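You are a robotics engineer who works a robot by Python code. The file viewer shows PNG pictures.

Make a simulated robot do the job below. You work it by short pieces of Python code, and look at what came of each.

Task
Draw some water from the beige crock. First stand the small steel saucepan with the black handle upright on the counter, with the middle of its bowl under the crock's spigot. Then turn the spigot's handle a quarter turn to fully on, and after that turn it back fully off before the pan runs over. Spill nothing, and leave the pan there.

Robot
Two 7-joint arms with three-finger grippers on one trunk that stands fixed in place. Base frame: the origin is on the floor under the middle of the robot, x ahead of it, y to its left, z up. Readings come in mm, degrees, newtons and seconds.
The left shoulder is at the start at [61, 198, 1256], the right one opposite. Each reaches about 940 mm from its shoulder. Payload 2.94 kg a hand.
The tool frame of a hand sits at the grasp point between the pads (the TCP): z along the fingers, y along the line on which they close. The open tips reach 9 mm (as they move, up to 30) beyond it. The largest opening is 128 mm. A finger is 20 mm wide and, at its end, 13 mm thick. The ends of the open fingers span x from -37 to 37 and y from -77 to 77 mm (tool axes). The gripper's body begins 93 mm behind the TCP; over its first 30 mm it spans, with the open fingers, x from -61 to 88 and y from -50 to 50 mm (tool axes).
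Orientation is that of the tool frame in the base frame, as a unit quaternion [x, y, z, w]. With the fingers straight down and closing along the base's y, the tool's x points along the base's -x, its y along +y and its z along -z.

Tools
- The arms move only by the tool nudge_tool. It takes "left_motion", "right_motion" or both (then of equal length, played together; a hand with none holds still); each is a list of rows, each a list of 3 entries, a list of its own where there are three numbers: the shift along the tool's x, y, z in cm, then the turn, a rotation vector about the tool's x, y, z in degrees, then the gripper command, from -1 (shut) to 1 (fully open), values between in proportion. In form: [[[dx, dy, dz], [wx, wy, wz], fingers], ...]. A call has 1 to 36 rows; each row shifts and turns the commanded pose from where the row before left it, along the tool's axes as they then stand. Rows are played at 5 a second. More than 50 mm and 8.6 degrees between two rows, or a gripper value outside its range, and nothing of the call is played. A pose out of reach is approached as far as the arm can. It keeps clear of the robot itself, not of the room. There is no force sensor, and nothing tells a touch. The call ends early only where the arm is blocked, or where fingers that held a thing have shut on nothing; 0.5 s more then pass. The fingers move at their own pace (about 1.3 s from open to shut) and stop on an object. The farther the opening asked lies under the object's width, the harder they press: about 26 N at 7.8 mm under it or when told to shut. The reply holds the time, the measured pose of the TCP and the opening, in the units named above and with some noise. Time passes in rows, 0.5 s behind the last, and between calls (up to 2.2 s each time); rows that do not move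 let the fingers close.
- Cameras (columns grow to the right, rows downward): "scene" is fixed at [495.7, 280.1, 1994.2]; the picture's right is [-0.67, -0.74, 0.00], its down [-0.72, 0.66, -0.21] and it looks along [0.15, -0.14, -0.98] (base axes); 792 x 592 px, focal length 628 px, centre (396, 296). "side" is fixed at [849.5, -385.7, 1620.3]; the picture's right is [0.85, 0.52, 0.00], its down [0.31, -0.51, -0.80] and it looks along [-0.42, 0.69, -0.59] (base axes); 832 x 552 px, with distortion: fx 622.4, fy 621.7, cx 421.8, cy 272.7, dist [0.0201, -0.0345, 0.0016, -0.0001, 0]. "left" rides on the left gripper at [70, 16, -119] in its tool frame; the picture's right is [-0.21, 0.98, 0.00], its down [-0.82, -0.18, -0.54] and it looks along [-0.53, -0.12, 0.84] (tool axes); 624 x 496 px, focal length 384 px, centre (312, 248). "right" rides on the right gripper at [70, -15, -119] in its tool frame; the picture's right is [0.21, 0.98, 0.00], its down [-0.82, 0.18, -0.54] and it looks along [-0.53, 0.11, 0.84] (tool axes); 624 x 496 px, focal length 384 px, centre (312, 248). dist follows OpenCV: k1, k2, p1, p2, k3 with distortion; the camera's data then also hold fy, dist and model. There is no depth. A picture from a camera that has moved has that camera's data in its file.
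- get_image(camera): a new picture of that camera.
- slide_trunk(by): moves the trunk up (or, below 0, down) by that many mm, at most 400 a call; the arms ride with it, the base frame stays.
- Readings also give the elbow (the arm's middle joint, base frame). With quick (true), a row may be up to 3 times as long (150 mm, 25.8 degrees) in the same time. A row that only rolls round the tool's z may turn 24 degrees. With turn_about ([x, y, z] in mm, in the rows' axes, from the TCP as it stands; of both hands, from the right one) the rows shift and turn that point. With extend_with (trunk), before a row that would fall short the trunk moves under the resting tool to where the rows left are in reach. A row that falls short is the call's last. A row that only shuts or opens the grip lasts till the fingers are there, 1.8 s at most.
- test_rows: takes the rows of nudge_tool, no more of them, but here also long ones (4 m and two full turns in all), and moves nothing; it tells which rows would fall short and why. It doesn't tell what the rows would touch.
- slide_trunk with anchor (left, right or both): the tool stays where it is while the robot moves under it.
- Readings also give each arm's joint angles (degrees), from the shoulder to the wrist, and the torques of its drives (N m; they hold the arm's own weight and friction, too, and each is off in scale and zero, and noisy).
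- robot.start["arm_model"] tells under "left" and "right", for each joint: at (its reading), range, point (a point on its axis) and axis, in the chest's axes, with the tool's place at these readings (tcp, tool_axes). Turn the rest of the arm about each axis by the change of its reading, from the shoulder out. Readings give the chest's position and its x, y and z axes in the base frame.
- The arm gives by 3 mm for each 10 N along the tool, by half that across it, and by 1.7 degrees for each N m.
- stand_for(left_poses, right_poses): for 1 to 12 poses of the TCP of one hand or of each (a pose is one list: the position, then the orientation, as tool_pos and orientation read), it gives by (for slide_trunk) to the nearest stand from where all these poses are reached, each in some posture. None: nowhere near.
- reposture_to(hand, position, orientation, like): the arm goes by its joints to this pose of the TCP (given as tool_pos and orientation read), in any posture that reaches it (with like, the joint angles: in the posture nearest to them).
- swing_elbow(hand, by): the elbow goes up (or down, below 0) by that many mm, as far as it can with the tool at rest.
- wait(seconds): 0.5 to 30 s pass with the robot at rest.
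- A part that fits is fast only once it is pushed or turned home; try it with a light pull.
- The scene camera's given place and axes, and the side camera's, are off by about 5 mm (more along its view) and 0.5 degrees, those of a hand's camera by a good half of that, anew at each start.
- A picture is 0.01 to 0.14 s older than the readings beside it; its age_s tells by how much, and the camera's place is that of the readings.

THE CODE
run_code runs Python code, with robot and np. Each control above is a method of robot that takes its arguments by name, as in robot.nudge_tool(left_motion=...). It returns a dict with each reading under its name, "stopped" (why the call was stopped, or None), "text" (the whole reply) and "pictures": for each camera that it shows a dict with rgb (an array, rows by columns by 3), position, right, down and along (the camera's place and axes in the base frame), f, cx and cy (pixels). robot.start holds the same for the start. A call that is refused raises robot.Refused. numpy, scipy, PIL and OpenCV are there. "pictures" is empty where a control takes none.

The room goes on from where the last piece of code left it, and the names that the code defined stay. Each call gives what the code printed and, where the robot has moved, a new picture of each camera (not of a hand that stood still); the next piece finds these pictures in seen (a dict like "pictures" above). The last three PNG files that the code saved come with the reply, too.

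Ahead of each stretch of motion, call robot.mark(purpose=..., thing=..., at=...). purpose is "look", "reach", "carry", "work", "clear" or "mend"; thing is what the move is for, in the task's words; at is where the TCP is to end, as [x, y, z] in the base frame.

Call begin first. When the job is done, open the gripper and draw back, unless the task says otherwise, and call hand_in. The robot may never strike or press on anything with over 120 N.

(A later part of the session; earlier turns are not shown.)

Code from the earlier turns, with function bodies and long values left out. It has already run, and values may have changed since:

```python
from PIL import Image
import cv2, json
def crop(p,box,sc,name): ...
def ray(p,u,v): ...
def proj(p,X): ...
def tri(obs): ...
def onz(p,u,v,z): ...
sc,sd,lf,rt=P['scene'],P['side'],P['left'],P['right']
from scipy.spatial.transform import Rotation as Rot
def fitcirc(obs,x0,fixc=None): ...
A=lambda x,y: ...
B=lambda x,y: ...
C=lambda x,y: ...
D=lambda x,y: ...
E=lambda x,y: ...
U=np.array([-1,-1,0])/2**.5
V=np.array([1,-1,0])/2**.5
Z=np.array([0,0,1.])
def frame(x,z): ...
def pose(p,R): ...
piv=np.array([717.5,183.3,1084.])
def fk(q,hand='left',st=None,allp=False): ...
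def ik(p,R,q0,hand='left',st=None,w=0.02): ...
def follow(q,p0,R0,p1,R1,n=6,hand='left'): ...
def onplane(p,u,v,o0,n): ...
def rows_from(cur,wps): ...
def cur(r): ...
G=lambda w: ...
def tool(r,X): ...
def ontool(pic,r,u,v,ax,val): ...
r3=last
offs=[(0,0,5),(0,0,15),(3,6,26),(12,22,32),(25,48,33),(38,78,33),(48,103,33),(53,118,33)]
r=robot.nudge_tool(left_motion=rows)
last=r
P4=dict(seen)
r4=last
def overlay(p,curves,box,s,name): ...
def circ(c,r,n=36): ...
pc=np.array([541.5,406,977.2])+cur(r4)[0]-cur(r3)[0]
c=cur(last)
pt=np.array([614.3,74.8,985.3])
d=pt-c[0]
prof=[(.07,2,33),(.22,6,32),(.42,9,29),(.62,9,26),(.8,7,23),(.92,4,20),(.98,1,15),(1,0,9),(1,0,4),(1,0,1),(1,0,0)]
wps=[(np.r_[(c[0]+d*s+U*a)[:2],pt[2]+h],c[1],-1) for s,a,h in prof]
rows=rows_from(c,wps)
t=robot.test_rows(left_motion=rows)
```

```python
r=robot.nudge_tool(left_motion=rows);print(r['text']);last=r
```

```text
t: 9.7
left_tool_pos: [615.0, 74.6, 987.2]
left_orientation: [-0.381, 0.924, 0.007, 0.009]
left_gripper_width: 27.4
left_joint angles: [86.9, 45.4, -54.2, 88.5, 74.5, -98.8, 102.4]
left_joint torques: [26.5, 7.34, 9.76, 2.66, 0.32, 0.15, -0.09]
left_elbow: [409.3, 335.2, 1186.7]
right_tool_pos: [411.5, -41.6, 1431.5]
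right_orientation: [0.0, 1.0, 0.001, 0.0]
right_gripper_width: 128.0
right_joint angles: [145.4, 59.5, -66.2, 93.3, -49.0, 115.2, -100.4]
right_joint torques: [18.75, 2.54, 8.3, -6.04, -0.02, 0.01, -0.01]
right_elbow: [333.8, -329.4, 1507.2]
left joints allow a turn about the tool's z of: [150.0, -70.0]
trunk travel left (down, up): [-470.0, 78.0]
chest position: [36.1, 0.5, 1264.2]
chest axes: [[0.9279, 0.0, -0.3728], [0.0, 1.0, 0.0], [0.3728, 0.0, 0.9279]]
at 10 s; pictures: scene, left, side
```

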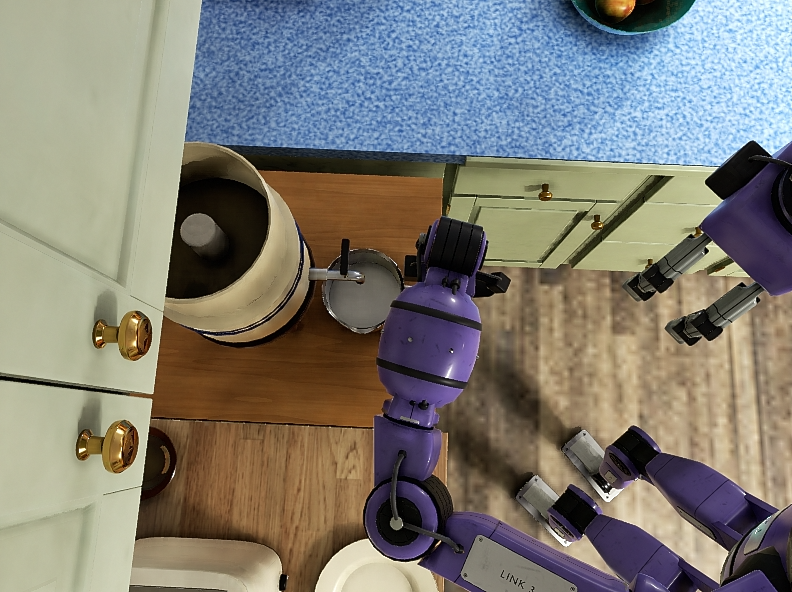

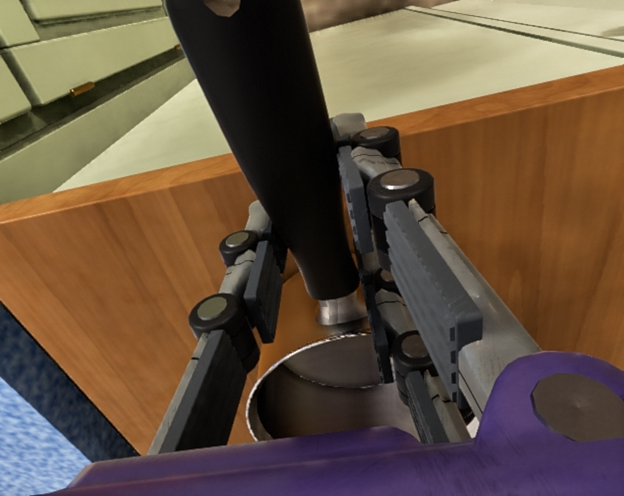

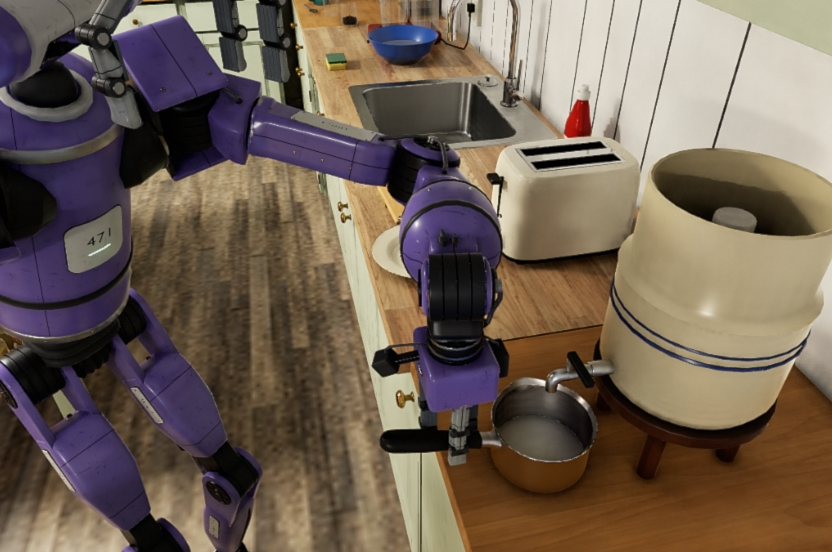

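```python
P5=dict(seen);r5=last
sp=np.array([702.8,167.6,1033.])
cs=[circ([702.8,167.6,977.2],68.7),sp]
overlay(P5['scene'],cs,(300,225,420,345),8,'a.png')
overlay(P5['side'],cs,(475,345,625,505),6,'b.png')
```

```text
at 10 s; pictures: a.png, b.png
```

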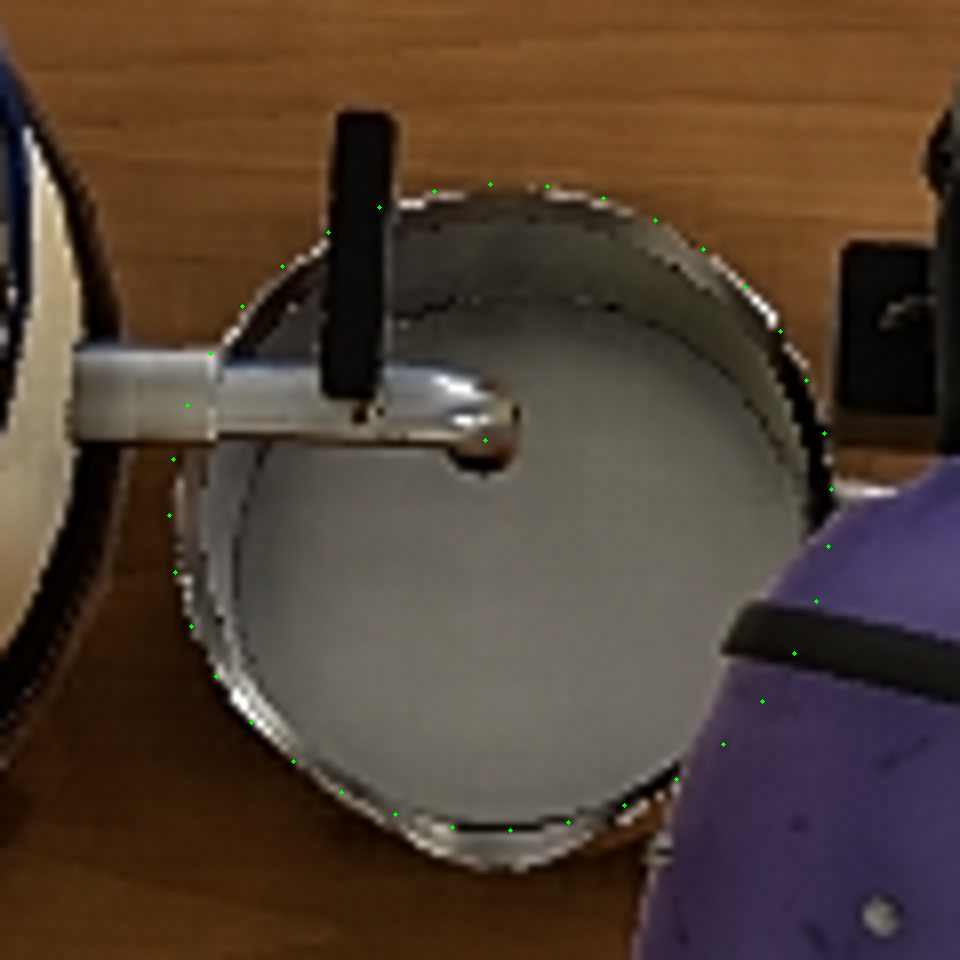

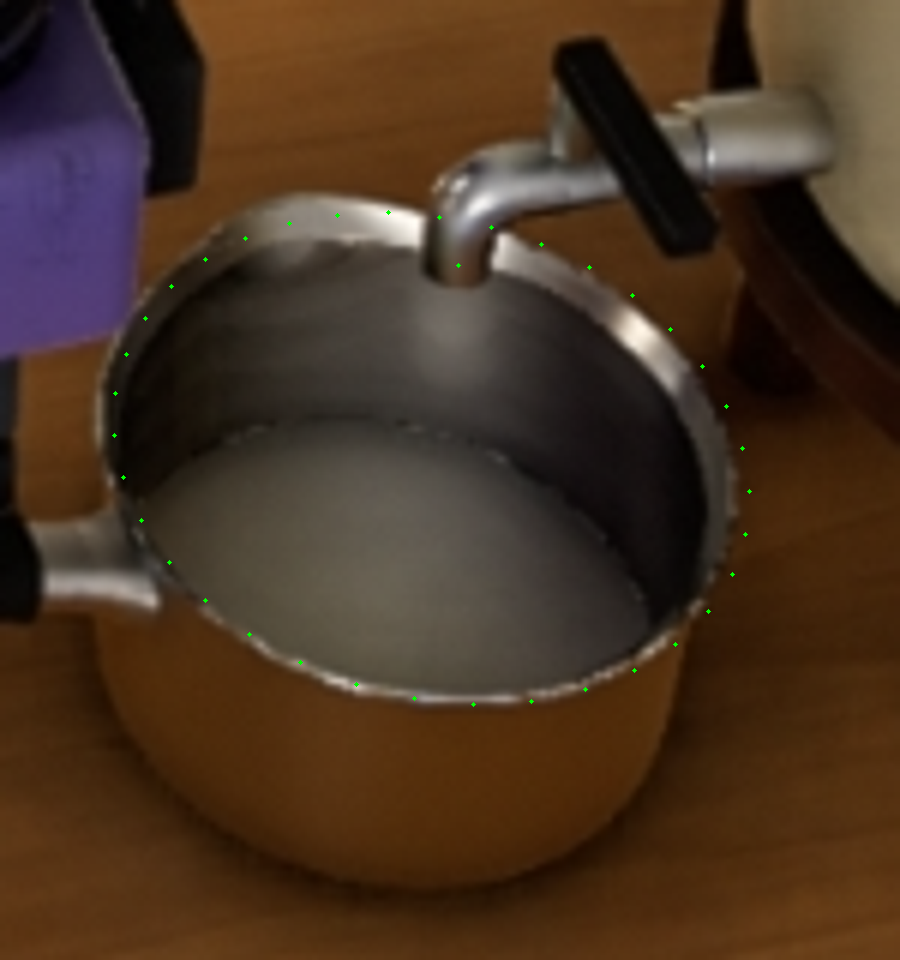

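```python
# lever corners, cabinet edge
F=lambda x,y:(sd,535+x/12-.5,340+y/12-.5)
H=lambda x,y:(sc,300+x/12-.5,230+y/12-.5)
print('base top',*tri([F(442,140),H(526,533)]))
print('tip top',*tri([F(672,520),H(550,106)]))
print('tip bottom',onplane(*F(662,570),np.array([752.5,148.5,0]),V))
print('collar',*tri([F(680,360),H(325,532)]))
a=onz(sc,441.5,180,903);b=onz(sc,434.5,429,903);print('edge ang',np.degrees(np.arctan2(*(a-b)[1::-1])))
o,d1=ray(sc,200,0);_,d2=ray(sc,131,590);n=np.cross(d1,d2)
print('cab',onplane(sd,700,0,o,n),onplane(sd,831,55,o,n))
CC=np.array([835.8,298.2])
def box(x,y,z,n=6):
    return np.array(np.meshgrid(np.linspace(*x,n),np.linspace(*y,n),np.linspace(*z,n))).reshape(3,-1).T
def hand(w):
    return {'body':box((-40,40),(-52,52),(-150,-90)),'cam':box((52,90),(-4,36),(-142,-100)),'blk':box((-63,-40),(-28,28),(-150,-95)),
     'f':np.r_[box((17,37),(w/2,w/2+22),(-90,30)),box((-37,-17),(w/2,w/2+22),(-90,30))],'wrist':box((-60,60),(-60,60),(-290,-150))}
def clear(p,R,w):
    out={}
    for k,v in hand(w).items():
        X=R.apply(v)+p;rad=np.interp(X[:,2],[1000,1180,1200,1300],[114,116,100,99])
        dr=np.linalg.norm(X[:,:2]-CC,axis=1)-rad
        out[k]=round(float(np.where(X[:,2]>1300,np.hypot(np.maximum(dr,0),X[:,2]-1300),dr).min()))
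    return out
qc=np.array(last['left_joint angles'])
for tv,tu,sx in [(10,20,-1),(12,18,-1),(8,15,-1),(0,15,1)]:
    w=Z+np.tan(np.radians(tv))*V+np.tan(np.radians(tu))*U;w/=np.linalg.norm(w)
    Ra=frame(sx*V,-w);q=qc;pa,Rp=cur(last)
    for a in (2,-30,-60,-75,-92):
        r_=Rot.from_euler('z',a,degrees=True)
        pb,Rb=piv+r_.apply(V*22.5+w*19),r_*Ra
        q,e=follow(q,pa,Rp,pb,Rb,3);pa,Rp=pb,Rb
        print(tv,tu,sx,a,q,round(e,1),clear(pb,Rb,36 if a==2 else 12))
```

```text
base top [ 714.3  186.9 1088.3] [array([-0.1, -0. ]), array([-0., -0.])]
tip top [ 752.7  148.1 1088.8] [array([ 0.6, -0.1]), array([0.4, 0.2])]
tip bottom [ 752.2  148.2 1081.4]
collar [ 739.3  202.5 1056.5] [array([-0., -0.]), array([-0., -0.])]
edge ang -44.70218249313983
cab [ 741.4  318.9 1472. ] [ 865.1  198.1 1470.1]
10 20 -1 2 [ 108.1   42.4  -69.6   61.2   69.9 -103.7   -2.3] 0.0 {'body': 54, 'cam': 75, 'blk': 84, 'f': 9, 'wrist': 68}
10 20 -1 -30 [105.   52.2 -68.6  80.   70.1 -94.8 -24. ] 0.0 {'body': 57, 'cam': 59, 'blk': 117, 'f': 18, 'wrist': 65}
10 20 -1 -60 [101.5  60.7 -66.3  90.3  73.3 -84.5 -50.6] 0.0 {'body': 61, 'cam': 35, 'blk': 136, 'f': 23, 'wrist': 60}
10 20 -1 -75 [ 99.5  64.2 -64.7  92.4  77.  -79.6 -66.7] 0.0 {'body': 63, 'cam': 25, 'blk': 139, 'f': 29, 'wrist': 58}
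10 20 -1 -92 [ 97.1  67.2 -62.7  92.2  82.9 -75.4 -87.3] 0.0 {'body': 62, 'cam': 19, 'blk': 134, 'f': 35, 'wrist': 57}
12 18 -1 2 [ 108.7   40.4  -69.5   56.3   70.8 -105.1   -5. ] 0.0 {'body': 50, 'cam': 70, 'blk': 80, 'f': 9, 'wrist': 62}
12 18 -1 -30 [105.7  50.2 -68.8  76.6  70.7 -97.2 -25.6] 0.0 {'body': 56, 'cam': 56, 'blk': 115, 'f': 18, 'wrist': 62}
12 18 -1 -60 [102.4  58.9 -66.8  88.4  72.9 -87.4 -50.9] 0.0 {'body': 63, 'cam': 36, 'blk': 136, 'f': 23, 'wrist': 62}
12 18 -1 -75 [100.5  62.7 -65.4  91.4  75.7 -82.4 -66.2] 0.0 {'body': 67, 'cam': 28, 'blk': 141, 'f': 29, 'wrist': 62}
12 18 -1 -92 [ 98.2  66.1 -63.5  92.3  80.7 -77.7 -85.7] 0.0 {'body': 67, 'cam': 23, 'blk': 136, 'f': 34, 'wrist': 63}
8 15 -1 2 [ 107.2   42.9  -66.5   58.9   72.4 -103.3   -5.5] 0.0 {'body': 43, 'cam': 64, 'blk': 76, 'f': 9, 'wrist': 52}
8 15 -1 -30 [104.3  50.9 -65.7  75.   73.3 -96.4 -28.8] 0.0 {'body': 46, 'cam': 46, 'blk': 110, 'f': 17, 'wrist': 48}
8 15 -1 -60 [101.2  57.9 -63.7  84.4  76.4 -88.8 -55.6] 0.0 {'body': 53, 'cam': 24, 'blk': 131, 'f': 23, 'wrist': 47}
8 15 -1 -75 [ 99.5  60.9 -62.3  86.6  79.3 -85.4 -71.1] 0.0 {'body': 58, 'cam': 17, 'blk': 137, 'f': 29, 'wrist': 49}
8 15 -1 -92 [ 97.6  63.3 -60.6  87.   83.5 -82.5 -90.3] 0.0 {'body': 59, 'cam': 14, 'blk': 132, 'f': 35, 'wrist': 51}
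0 15 1 2 [  94.2   41.6  -40.9   68.7   54.4 -109.2  172. ] 0.0 {'body': 43, 'cam': 103, 'blk': 69, 'f': 65, 'wrist': 51}
0 15 1 -30 [  90.5   47.3  -40.1   78.3   60.8 -103.2  145.1] 0.0 {'body': 37, 'cam': 131, 'blk': 52, 'f': 46, 'wrist': 37}
0 15 1 -60 [ 87.7  51.8 -38.4  82.   68.4 -98.3 116. ] 0.0 {'body': 39, 'cam': 143, 'blk': 33, 'f': 39, 'wrist': 26}
0 15 1 -75 [ 86.8  53.3 -37.6  81.7  72.6 -96.9 100.1] 0.0 {'body': 43, 'cam': 144, 'blk': 27, 'f': 37, 'wrist': 26}
0 15 1 -92 [ 86.5  54.2 -36.9  79.5  77.1 -96.6  81.2] 0.0 {'body': 41, 'cam': 139, 'blk': 22, 'f': 35, 'wrist': 28}
at 10 s; pictures: none, as the robot has not moved
```

```python
piv=np.array([718.5,182.6,1085.])
w=Z+np.tan(np.radians(12))*V+np.tan(np.radians(20))*U;w/=np.linalg.norm(w)
Ra=frame(-V,-w);pl=piv+V*22.5+w*19
ppl=pl+w*36
c=(pt.copy(),cur(r4)[1])   # commanded pose
wps=[(c[0],c[1],G(50))]
for h in (10,32,60): wps.append((c[0]+Z*h,c[1],G(50)))
b0=c[0]+Z*60;b1=c[0]+Z*160;b2=ppl+w*25+U*30;b3=ppl
N=14
ss=np.cumsum([.5,.9]+[1]*10+[.8,.4]);ss/=ss[-1]
tt=np.cumsum([1.3,1.3]+[1.1]*10+[.8,.4]);tt/=tt[-1]
rv=(Ra*c[1].inv()).as_rotvec();print(np.degrees(np.linalg.norm(rv)))
for s,t in zip(ss,tt):
    p=(1-t)**3*b0+3*(1-t)**2*t*b1+3*(1-t)*t*t*b2+t**3*b3
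    wps.append((p,Rot.from_rotvec(rv*s)*c[1],G(32 if t>.3 else 50)))
rows=rows_from(c,wps)
for (p,R,g),rw in zip(wps,rows): print(p,round(np.linalg.norm(rw[0]),1),round(np.linalg.norm(rw[1]),1),min(clear(p,R,32).values()))
ext=[(pl,Ra,G(32))]
for a in (-30,-60,-93,-60,-30,3):
    r_=Rot.from_euler('z',a,degrees=True);ext.append((piv+r_.apply(pl-piv),r_*Ra,G(32)))
print(robot.test_rows(left_motion=rows_from(c,wps+ext))['text'])
```

```text
90.12969623638315
[614.3  74.8 985.3] 0.0 0.0 137
[614.3  74.8 995.3] 1.0 0.0 137
[ 614.3   74.8 1017.3] 2.2 0.0 136
[ 614.3   74.8 1045.3] 2.8 0.0 136
[ 616.3   75.7 1069.7] 2.4 3.6 134
[ 621.9   78.3 1090.3] 2.1 6.4 132
[ 628.9   81.6 1104.8] 1.7 7.2 132
[ 637.6   85.9 1117. ] 1.6 7.2 121
[ 647.7   91.  1126.8] 1.5 7.2 111
[ 658.6   96.7 1134.4] 1.5 7.2 97
[ 670.1  103.  1139.9] 1.4 7.2 84
[ 681.8  109.7 1143.5] 1.4 7.2 71
[ 693.2  116.8 1145.2] 1.4 7.2 60
[ 703.9  124.  1145.2] 1.3 7.2 51
[ 713.7  131.2 1143.6] 1.2 7.2 43
[ 722.   138.4 1140.5] 1.1 7.2 35
[ 726.9  143.5 1137.5] 0.8 5.7 28
[ 729.   146.  1135.7] 0.4 2.9 23
left hand would fall short: row 7, 8, 9, 10, 11, 12, 13, 14, 15, 16, 17, 18, 19, 20, 21, 22, 23, 24, 25 (row 7: the arm would meet the robot's body; short by 16.0 mm and 7.0 degrees; the last pose is in reach with the trunk moved by 50.0 mm; with extend_with the robot looks for a place from which the rows are in reach)
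at 10 s; pictures: scene, side
```

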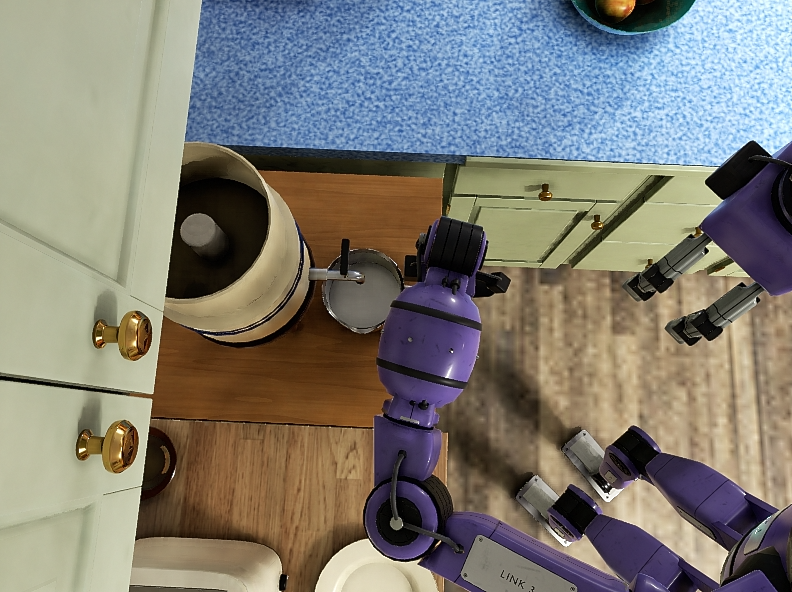

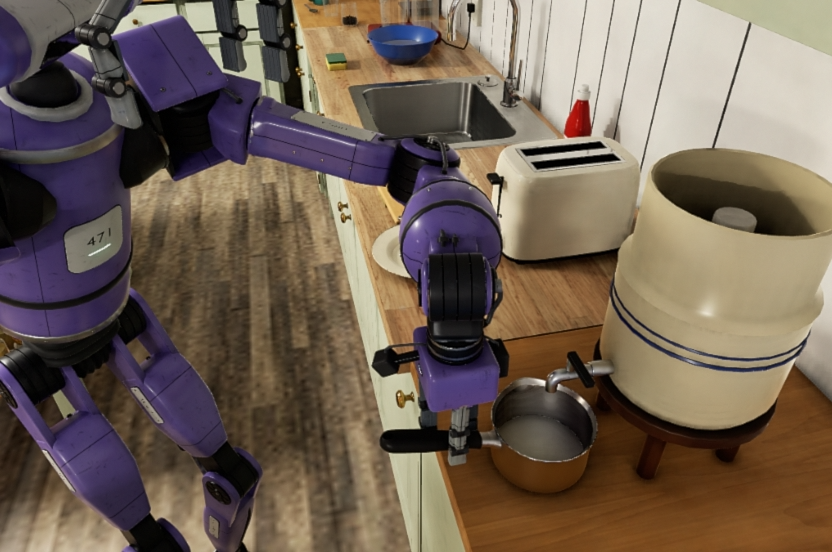

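```python
def leverposes(tv,tu,back=36,sx=-1):
    w=Z+np.tan(np.radians(tv))*V+np.tan(np.radians(tu))*U;w/=np.linalg.norm(w)
    Ra=frame(sx*V,-w);pl=piv+V*22.5+w*19
    out=[(pl+w*back,Ra)]
    for a in (3,-30,-60,-93):
        r_=Rot.from_euler('z',a,degrees=True);out.append((piv+r_.apply(pl-piv),r_*Ra))
    return out
for tv,tu in [(12,20),(8,20),(8,25),(5,25),(5,30),(10,30),(0,35)]:
    L=leverposes(tv,tu)
    print(tv,tu,robot.stand_for(left_poses=[pose(*x) for x in L])['text'],[robot.stand_for(left_poses=[pose(*x)])['text'] for x in L[:2]],clear(*L[-1],12))
```

```text
12 20 by: None ['by: None', 'by: None'] {'body': 66, 'cam': 22, 'blk': 135, 'f': 34, 'wrist': 62}
8 20 by: None ['by: None', 'by: None'] {'body': 57, 'cam': 14, 'blk': 130, 'f': 35, 'wrist': 50}
8 25 by: None ['by: None', 'by: 0.0'] {'body': 55, 'cam': 14, 'blk': 129, 'f': 35, 'wrist': 50}
5 25 by: None ['by: None', 'by: 0.0'] {'body': 49, 'cam': 8, 'blk': 126, 'f': 35, 'wrist': 42}
5 30 by: 0.0 ['by: 0.0', 'by: 0.0'] {'body': 50, 'cam': 9, 'blk': 125, 'f': 35, 'wrist': 43}
10 30 by: 0.0 ['by: 0.0', 'by: 0.0'] {'body': 58, 'cam': 19, 'blk': 131, 'f': 35, 'wrist': 57}
0 35 by: 0.0 ['by: 0.0', 'by: 0.0'] {'body': 38, 'cam': 0, 'blk': 118, 'f': 34, 'wrist': 34}
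at 10 s; pictures: scene, side
```

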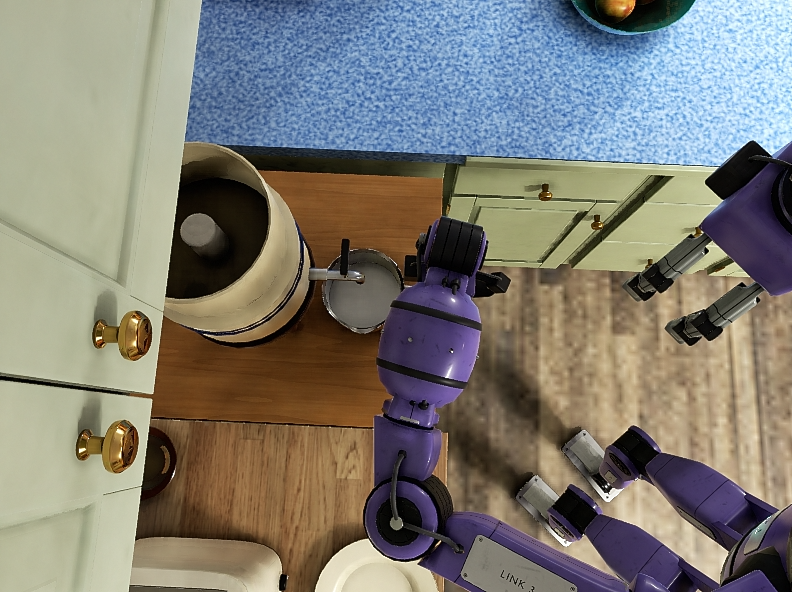

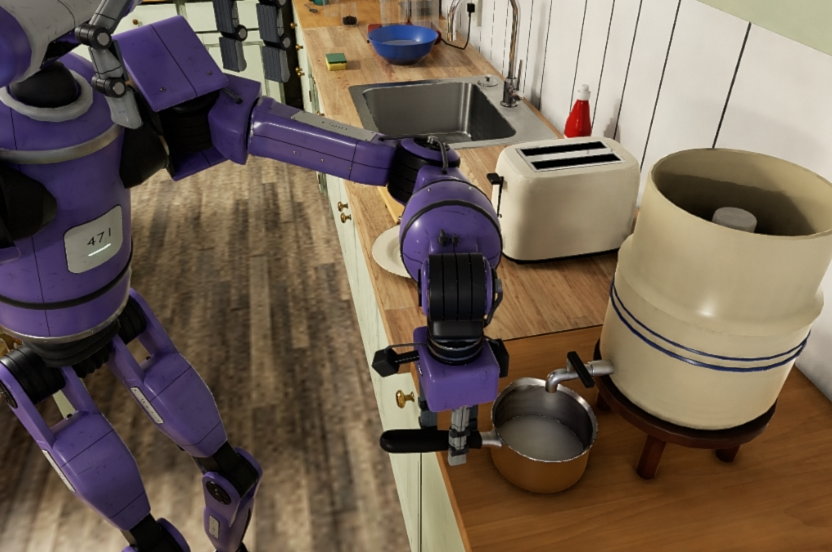

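```python
def T(ps):
    return robot.test_rows(left_motion=rows_from(c,[(p,R,G(40)) for p,R in ps]))['text']
print('up',T([(c[0]+Z*h,c[1]) for h in range(20,200,20)]))
print('turn',T([(c[0]+Z*60,Rot.from_euler('z',-a,degrees=True)*c[1]) for a in range(0,100,10)]))
for tv,tu in [(12,20),(10,25),(10,30),(10,35),(12,40)]:
    L=leverposes(tv,tu)
    print(tv,tu,T([(c[0]+Z*60,c[1])]+L+L[-2::-1]))
    print(tv,tu,'via',T([(c[0]+Z*60,c[1]),(c[0]+Z*140-V*90,L[2][1])]+L+L[-2::-1]))
```

```text
up left hand would fall short: row 7, 8, 9 (row 7: the arm would meet the robot's body; short by 14.0 mm and 0.0 degrees; the last pose is in reach with the trunk moved by 50.0 mm; with extend_with the robot looks for a place from which the rows are in reach)
turn every row is in reach
12 20 left hand would fall short: row 2, 3, 4, 5, 6, 7, 8, 9, 10 (row 2: the arm would meet the robot's body; short by 120.0 mm and 66.0 degrees; the last pose is in reach with the trunk moved by 50.0 mm; with extend_with the robot looks for a place from which the rows are in reach)
12 20 via left hand would fall short: row 2, 3, 4, 5, 6, 7, 10, 11 (row 2: the arm would meet the robot's body; short by 72.0 mm and 71.0 degrees; the last pose is in reach with the trunk moved by 50.0 mm; with extend_with the robot looks for a place from which the rows are in reach)
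10 25 left hand would fall short: row 2, 3, 4, 5, 6, 9, 10 (row 2: the arm would meet the robot's body; short by 117.0 mm and 68.0 degrees; the last pose is in reach with the trunk moved by 50.0 mm; with extend_with the robot looks for a place from which the rows are in reach)
10 25 via left hand would fall short: row 2, 3, 4, 5, 6, 10, 11 (row 2: the arm would meet the robot's body; short by 72.0 mm and 71.0 degrees; the last pose is in reach with the trunk moved by 50.0 mm; with extend_with the robot looks for a place from which the rows are in reach)
10 30 left hand would fall short: row 2, 3, 4, 5, 6, 9, 10 (row 2: the arm would meet the robot's body; short by 120.0 mm and 72.0 degrees; another posture of the arm reaches the last pose; with extend_with the robot looks for a place from which the rows are in reach)
10 30 via left hand would fall short: row 2, 3, 4, 5, 6, 10, 11 (row 2: the arm would meet the robot's body; short by 77.0 mm and 77.0 degrees; another posture of the arm reaches the last pose; with extend_with the robot looks for a place from which the rows are in reach)
10 35 left hand would fall short: row 2, 3, 4, 5, 6, 9, 10 (row 2: the arm would meet the robot's body; short by 122.0 mm and 76.0 degrees; another posture of the arm reaches the last pose; with extend_with the robot looks for a place from which the rows are in reach)
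10 35 via left hand would fall short: row 2, 3, 4, 5, 6, 10, 11 (row 2: the arm would meet the robot's body; short by 82.0 mm and 81.0 degrees; another posture of the arm reaches the last pose; with extend_with the robot looks for a place from which the rows are in reach)
12 40 left hand would fall short: row 2, 3, 4, 5, 6, 9, 10 (row 2: the arm would meet the robot's body; short by 116.0 mm and 75.0 degrees; another posture of the arm reaches the last pose; with extend_with the robot looks for a place from which the rows are in reach)
12 40 via left hand would fall short: row 2, 3, 4, 5, 6, 7, 10, 11 (row 2: the arm would meet the robot's body; short by 86.0 mm and 87.0 degrees; another posture of the arm reaches the last pose; with extend_with the robot looks for a place from which the rows are in reach)
at 10 s; pictures: scene, side
```

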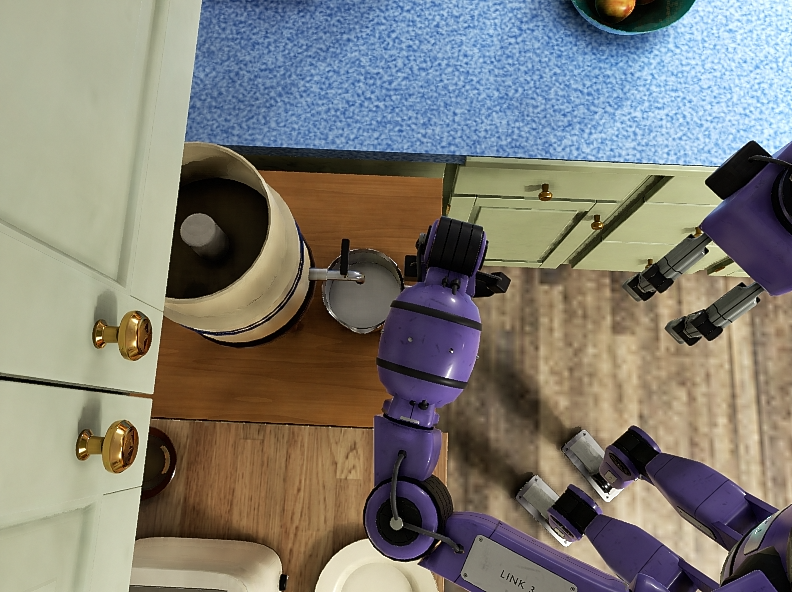

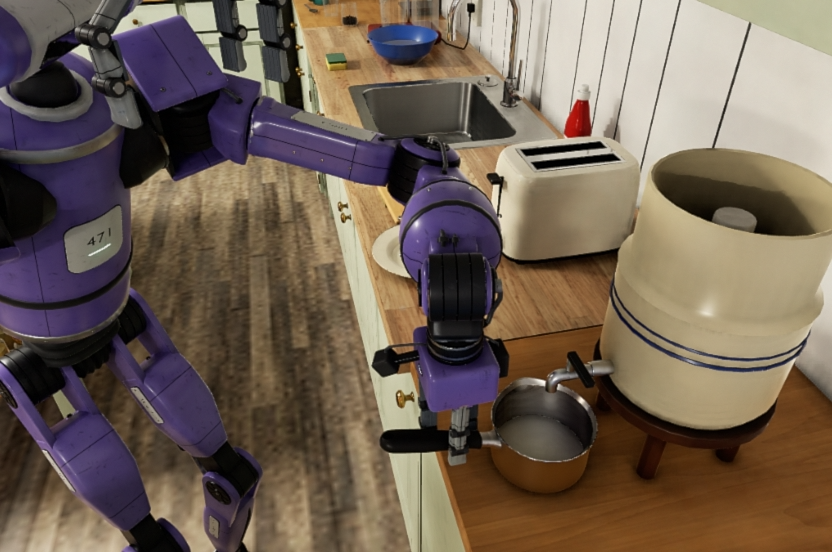

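```python
W0=c[0]+Z*238
for lean in (-10,10,30):
    Rl=Rot.from_rotvec(np.cross(-Z,V)*np.radians(lean))*c[1]
    zt=Rl.as_matrix()[:,2]
    print(lean,T([(W0+Z*h+zt*238,Rl) for h in range(20,240,20)]))
for yaw in (-90,50):
    Rl=Rot.from_euler('z',yaw,degrees=True)*c[1]
    print('yaw',yaw,T([(c[0]+Z*h,Rl) for h in range(20,240,20)]))
q,e=follow(qc,*c,c[0]+Z*126,c[1]);print(q,fk(q,allp=True)[2][3])
```

```text
-10 left hand would fall short: row 5, 6, 7, 8, 9, 10, 11 (row 5: the arm would meet the robot's body; short by 20.0 mm and 0.0 degrees; no clear posture reaches the last pose from here; it does with the tool turned by [-21.0, -21.0, 0.0] degrees about the base axes; with extend_with the robot looks for a place from which the rows are in reach)
10 left hand would fall short: row 8, 9, 10, 11 (row 8: the arm would meet the robot's body; short by 9.0 mm and 0.0 degrees; the last pose is in reach with the trunk moved by 50.0 mm; with extend_with the robot looks for a place from which the rows are in reach)
30 left hand would fall short: row 10, 11 (row 10: the arm would meet the robot's body; short by 9.0 mm and 0.0 degrees; the last pose is in reach with the trunk moved by 50.0 mm; with extend_with the robot looks for a place from which the rows are in reach)
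yaw -90 left hand would fall short: row 7, 8, 9, 10, 11 (row 7: the arm would meet the robot's body; short by 15.0 mm and 0.0 degrees; no clear posture reaches the last pose from here; it does with the tool turned by [-21.0, -21.0, 0.0] degrees about the base axes; with extend_with the robot looks for a place from which the rows are in reach)
yaw 50 left hand would fall short: row 7, 8, 9, 10, 11 (row 7: the arm would meet the robot's body; short by 14.0 mm and 0.0 degrees; no clear posture reaches the last pose from here; it does with the tool turned by [-19.0, -23.0, 0.0] degrees about the base axes; with extend_with the robot looks for a place from which the rows are in reach)
[  96.4   47.4  -49.1   87.5   83.  -108.6  103.1] [ 419.5  330.2 1246.2]
at 10 s; pictures: scene, side
```

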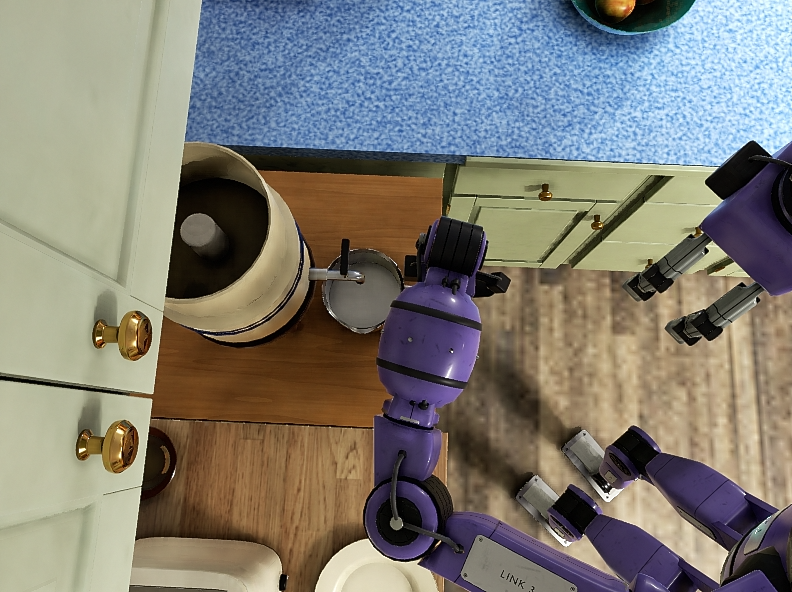

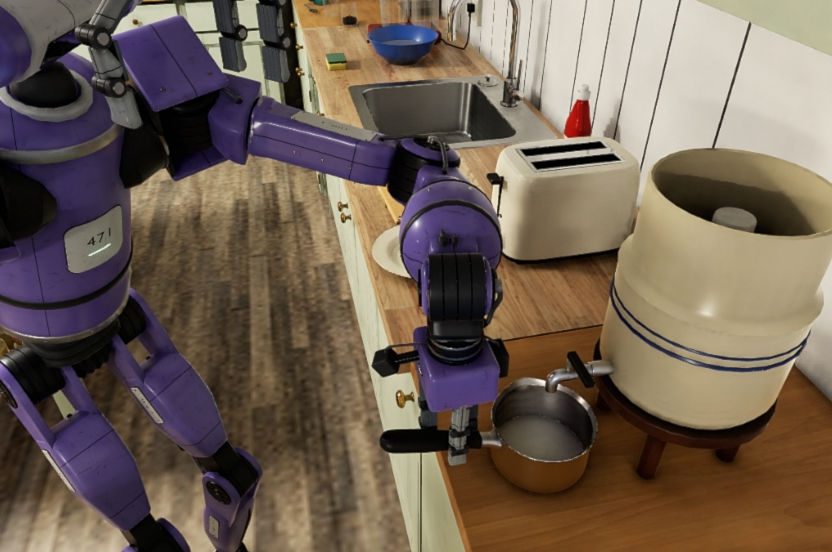

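```python
robot.mark(purpose="clear",thing="small steel saucepan with the black handle",at=[614,75,1055])
r=robot.nudge_tool(left_motion=[[[0,0,0],[0,0,0],G(54)]]);print(r['left_gripper_width'],r['left_tool_pos'])
r=robot.slide_trunk(by=68);print(r['text']);last=r
```

```text
53.7 [613.5, 73.4, 985.9]
t: 12.3
left_tool_pos: [616.1, 73.7, 1049.4]
left_orientation: [-0.38, 0.925, 0.003, -0.002]
left_gripper_width: 53.7
left_joint angles: [70.2, 30.5, -39.3, 74.7, 59.8, -106.4, 89.6]
left_joint torques: [28.39, 6.71, 7.67, 5.31, 0.11, -0.33, 0.1]
left_elbow: [364.1, 286.2, 1210.9]
right_tool_pos: [415.0, -42.4, 1496.1]
right_orientation: [0.001, 1.0, -0.001, -0.002]
right_gripper_width: 128.0
right_joint angles: [129.9, 54.6, -65.9, 86.7, -53.8, 115.2, -107.4]
right_joint torques: [21.15, 4.15, 9.35, -5.15, 0.03, -0.03, -0.11]
right_elbow: [298.6, -316.4, 1577.1]
trunk travel left (down, up): [-538.0, 10.0]
chest position: [-4.7, -0.1, 1333.1]
chest axes: [[0.9863, 0.0, -0.1652], [0.0, 1.0, 0.0001], [0.1652, -0.0001, 0.9863]]
at 12 s; pictures: scene, right, left, side
```

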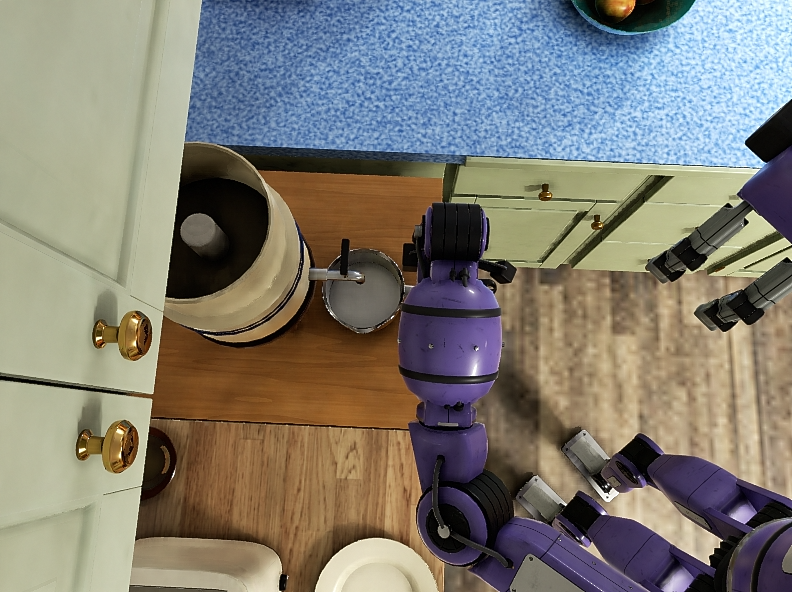

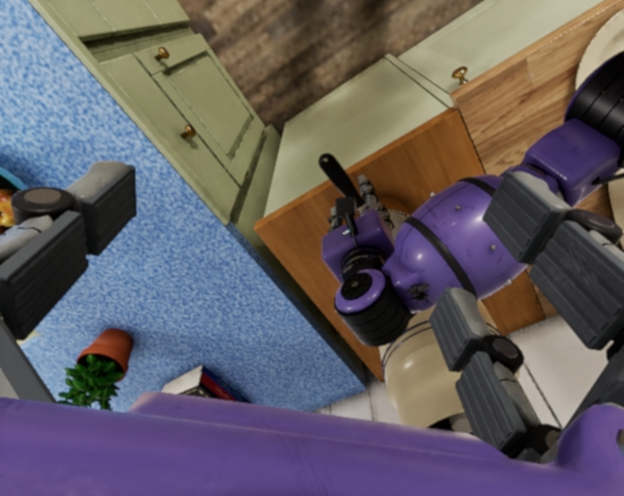

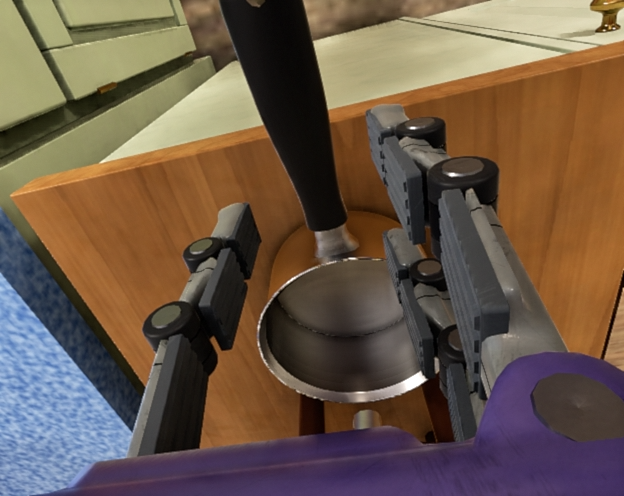

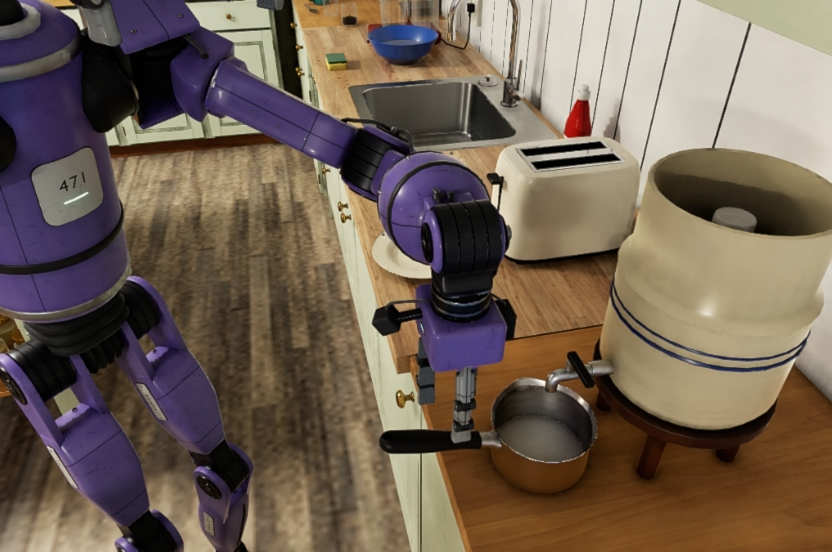

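```python
P6=dict(seen);r6=last
c=cur(last)
for tv,tu in [(12,20),(10,25),(10,30),(12,30),(10,35),(12,40)]:
    L=leverposes(tv,tu)
    print(tv,tu,T(L+L[-2::-1]))
    print([ (ik(*x,np.array([85,30,-50,60,55,-105,0]),st=last)) for x in L[:2]])
```

```text
12 20 every row is in reach
[(array([  92.3,   25. ,  -55.5,   39.9,   51.6, -102.5,  -15.4]), np.float64(0.012204270090492485)), (array([ 90.7,  23.5, -56. ,  34.8,  50.7, -99.1, -14.9]), np.float64(0.017252625440091707))]
10 25 every row is in reach
[(array([  89.3,   28.7,  -56.5,   51.8,   49.4, -102.9,   -8.9]), np.float64(0.004037643296914977)), (array([ 87.8,  27.2, -57.2,  46.5,  48.2, -99.5,  -8.5]), np.float64(0.006321451167814042))]
10 30 every row is in reach
[(array([  88.1,   29.7,  -58.4,   57.5,   46.3, -103.3,   -4.6]), np.float64(0.0017399066665851066)), (array([ 86.8,  28.2, -59.2,  51.8,  45.1, -99.9,  -4.3]), np.float64(0.0034579846235469817))]
12 30 every row is in reach
[(array([  89.1,   28.1,  -59.1,   54.2,   46.2, -103.8,   -5.4]), np.float64(0.0029241052650648552)), (array([  87.8,   26.6,  -59.8,   48.4,   45.1, -100.3,   -5.2]), np.float64(0.005141865812990387))]
10 35 every row is in reach
[(array([  87.1,   30.3,  -60.4,   62.3,   42.9, -103.8,   -0.7]), np.float64(0.0016037988232871303)), (array([  85.9,   28.8,  -61.2,   56.1,   41.8, -100.2,   -0.6]), np.float64(0.0021182614735556493))]
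12 40 every row is in reach
[(array([  87.1,   29.4,  -63.1,   63.7,   39.5, -104.8,    2.4]), np.float64(0.002323960003263075)), (array([  85.9,   27.9,  -63.9,   57.1,   38.5, -101.1,    2.3]), np.float64(0.002413053312751033))]
at 12 s; pictures: scene, side
```

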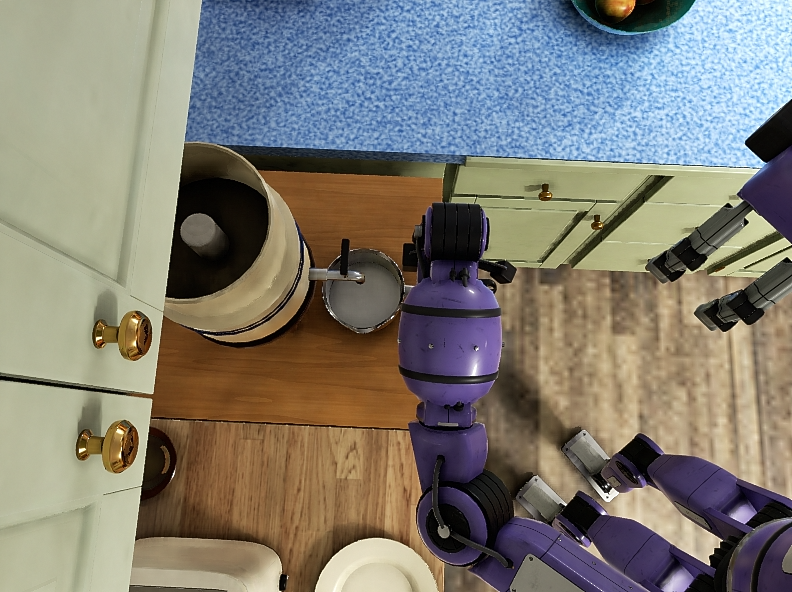

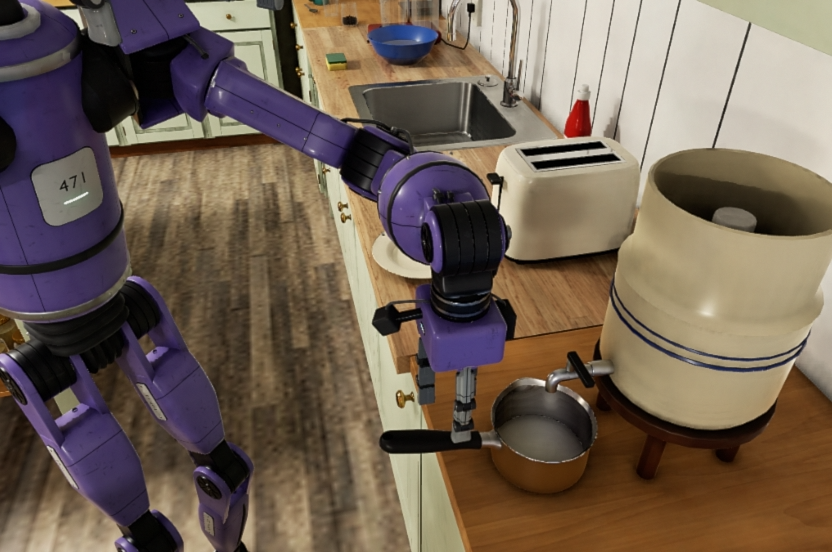

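```python
w=Z+np.tan(np.radians(12))*V+np.tan(np.radians(26))*U;w/=np.linalg.norm(w)
Ra=frame(-V,-w);pl=piv+V*22.5+w*19;ppl=pl+w*32
spig=np.array([piv+V*s for s in range(-5,52,4)]+[piv+U*s-Z*28.5 for s in range(-50,24,4)]+[sp+Z*h for h in range(0,24,4)])
def fing(wd): return np.r_[hand(wd)['f'],box((-10,10),(-wd/2-20,-wd/2),(-90,30))]
b0=c[0];b1=c[0]+Z*60-U*10;b2=ppl+w*12+U*40;b3=ppl
ss=np.cumsum([.5,.9]+[1]*9+[.8,.4]);ss/=ss[-1]
rv=(Ra*c[1].inv()).as_rotvec();wps=[]
for t in ss:
    p=(1-t)**3*b0+3*(1-t)**2*t*b1+3*(1-t)*t*t*b2+t**3*b3
    wps.append((p,Rot.from_rotvec(rv*t)*c[1],G(32)))
rows=rows_from(c,wps)
dm=[np.linalg.norm((R.apply(fing(32))+p)[:,None]-spig,axis=2).min() for p,R,g in wps]
print(np.array(dm),max(np.linalg.norm(x[1]) for x in rows))
t=robot.test_rows(left_motion=rows)['text'];print(t)
if 'every row' in t and min(dm)>18:
    robot.mark(purpose="reach",thing="the spigot's handle",at=pl.round().tolist())
    r=robot.nudge_tool(left_motion=rows);print(r['text']);last=r;print(ppl,Ra.as_quat().round(3).tolist())
```

```text
[88.3 80.8 68.4 56.  47.6 45.6 37.1 30.4 28.3 25.6 23.1 22.3 22.4] 7.807826096613474
every row is in reach
t: 15.5
left_tool_pos: [723.5, 144.6, 1132.9]
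left_orientation: [0.351, 0.904, 0.243, 0.005]
left_gripper_width: 31.6
left_joint angles: [91.7, 28.6, -63.2, 49.5, 53.9, -100.8, -7.3]
left_joint torques: [32.19, 7.34, 6.25, 1.3, -0.86, -0.28, 0.0]
left_elbow: [402.3, 226.6, 1325.6]
right_tool_pos: [411.9, -42.2, 1500.3]
right_orientation: [0.001, 1.0, 0.0, 0.001]
right_gripper_width: 128.0
right_joint angles: [130.0, 54.7, -65.9, 86.8, -53.7, 115.2, -107.3]
right_joint torques: [19.73, 3.44, 7.84, -5.62, -0.08, -0.01, -0.1]
right_elbow: [298.4, -317.3, 1578.9]
left joints allow a turn about the tool's z of: [170.0, -190.0]
trunk travel left (down, up): [-538.0, 10.0]
chest position: [-7.8, -1.1, 1334.6]
chest axes: [[0.9869, 0.0, -0.1616], [0.0, 1.0, 0.0001], [0.1616, 0.0, 0.9869]]
[ 725.6  144.4 1130. ] [0.352, 0.904, 0.242, 0.001]
at 15 s; pictures: scene, right, left, side
```

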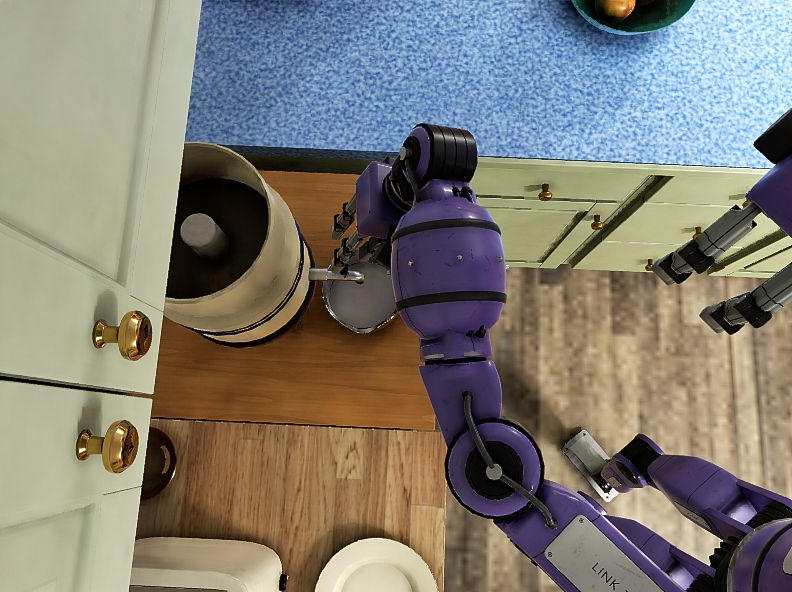

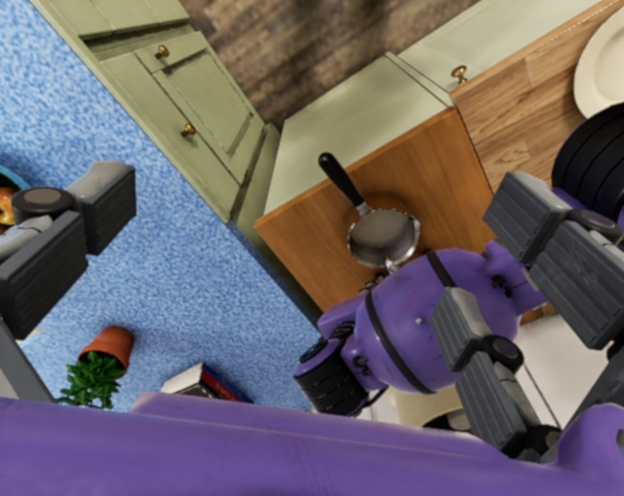

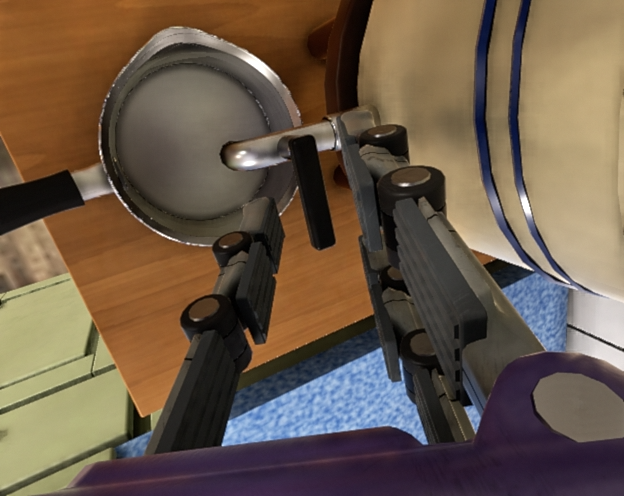

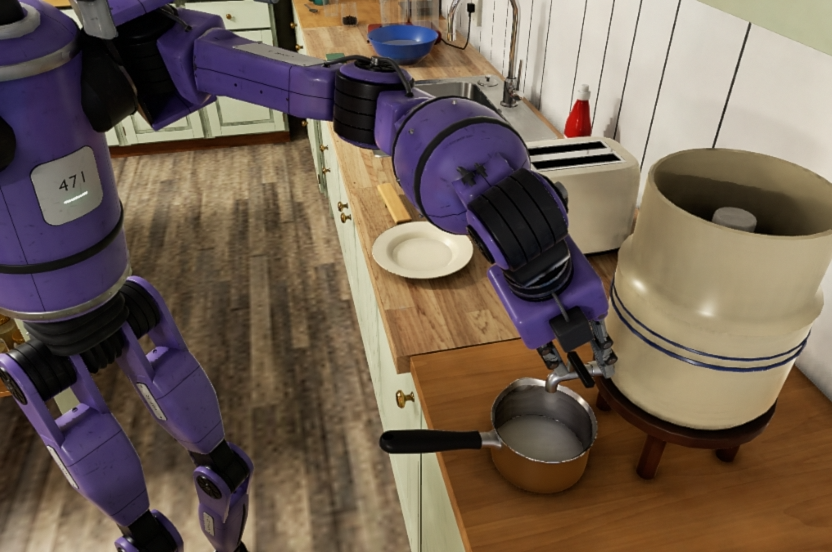

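```python
P7=dict(seen);r7=last;l7=P7['left']
def levbox(ang=0,pv=None):
    pv=piv if pv is None else pv
    r_=Rot.from_euler('z',ang,degrees=True)
    return np.array([pv+r_.apply(V*a+U*b+Z*h) for a in (-5.5,49) for b in (-5.5,5.5) for h in (-3.7,3.7)])
def tips(r):
    p,R=cur(r);h=r['left_gripper_width']/2
    return R.apply([[10,-h,29],[-10,-h,29],[37,h,29],[17,h,29],[-17,h,29],[-37,h,29]])+p
overlay(l7,[levbox(),tips(r7),sp],(200,90,400,290),5,'a.png')
overlay(P7['side'],[levbox(),tips(r7),sp],(525,315,630,405),10,'b.png')
overlay(P7['scene'],[levbox(),tips(r7),sp],(300,190,405,295),10,'c.png')
```

```text
at 15 s; pictures: a.png, b.png, c.png
```

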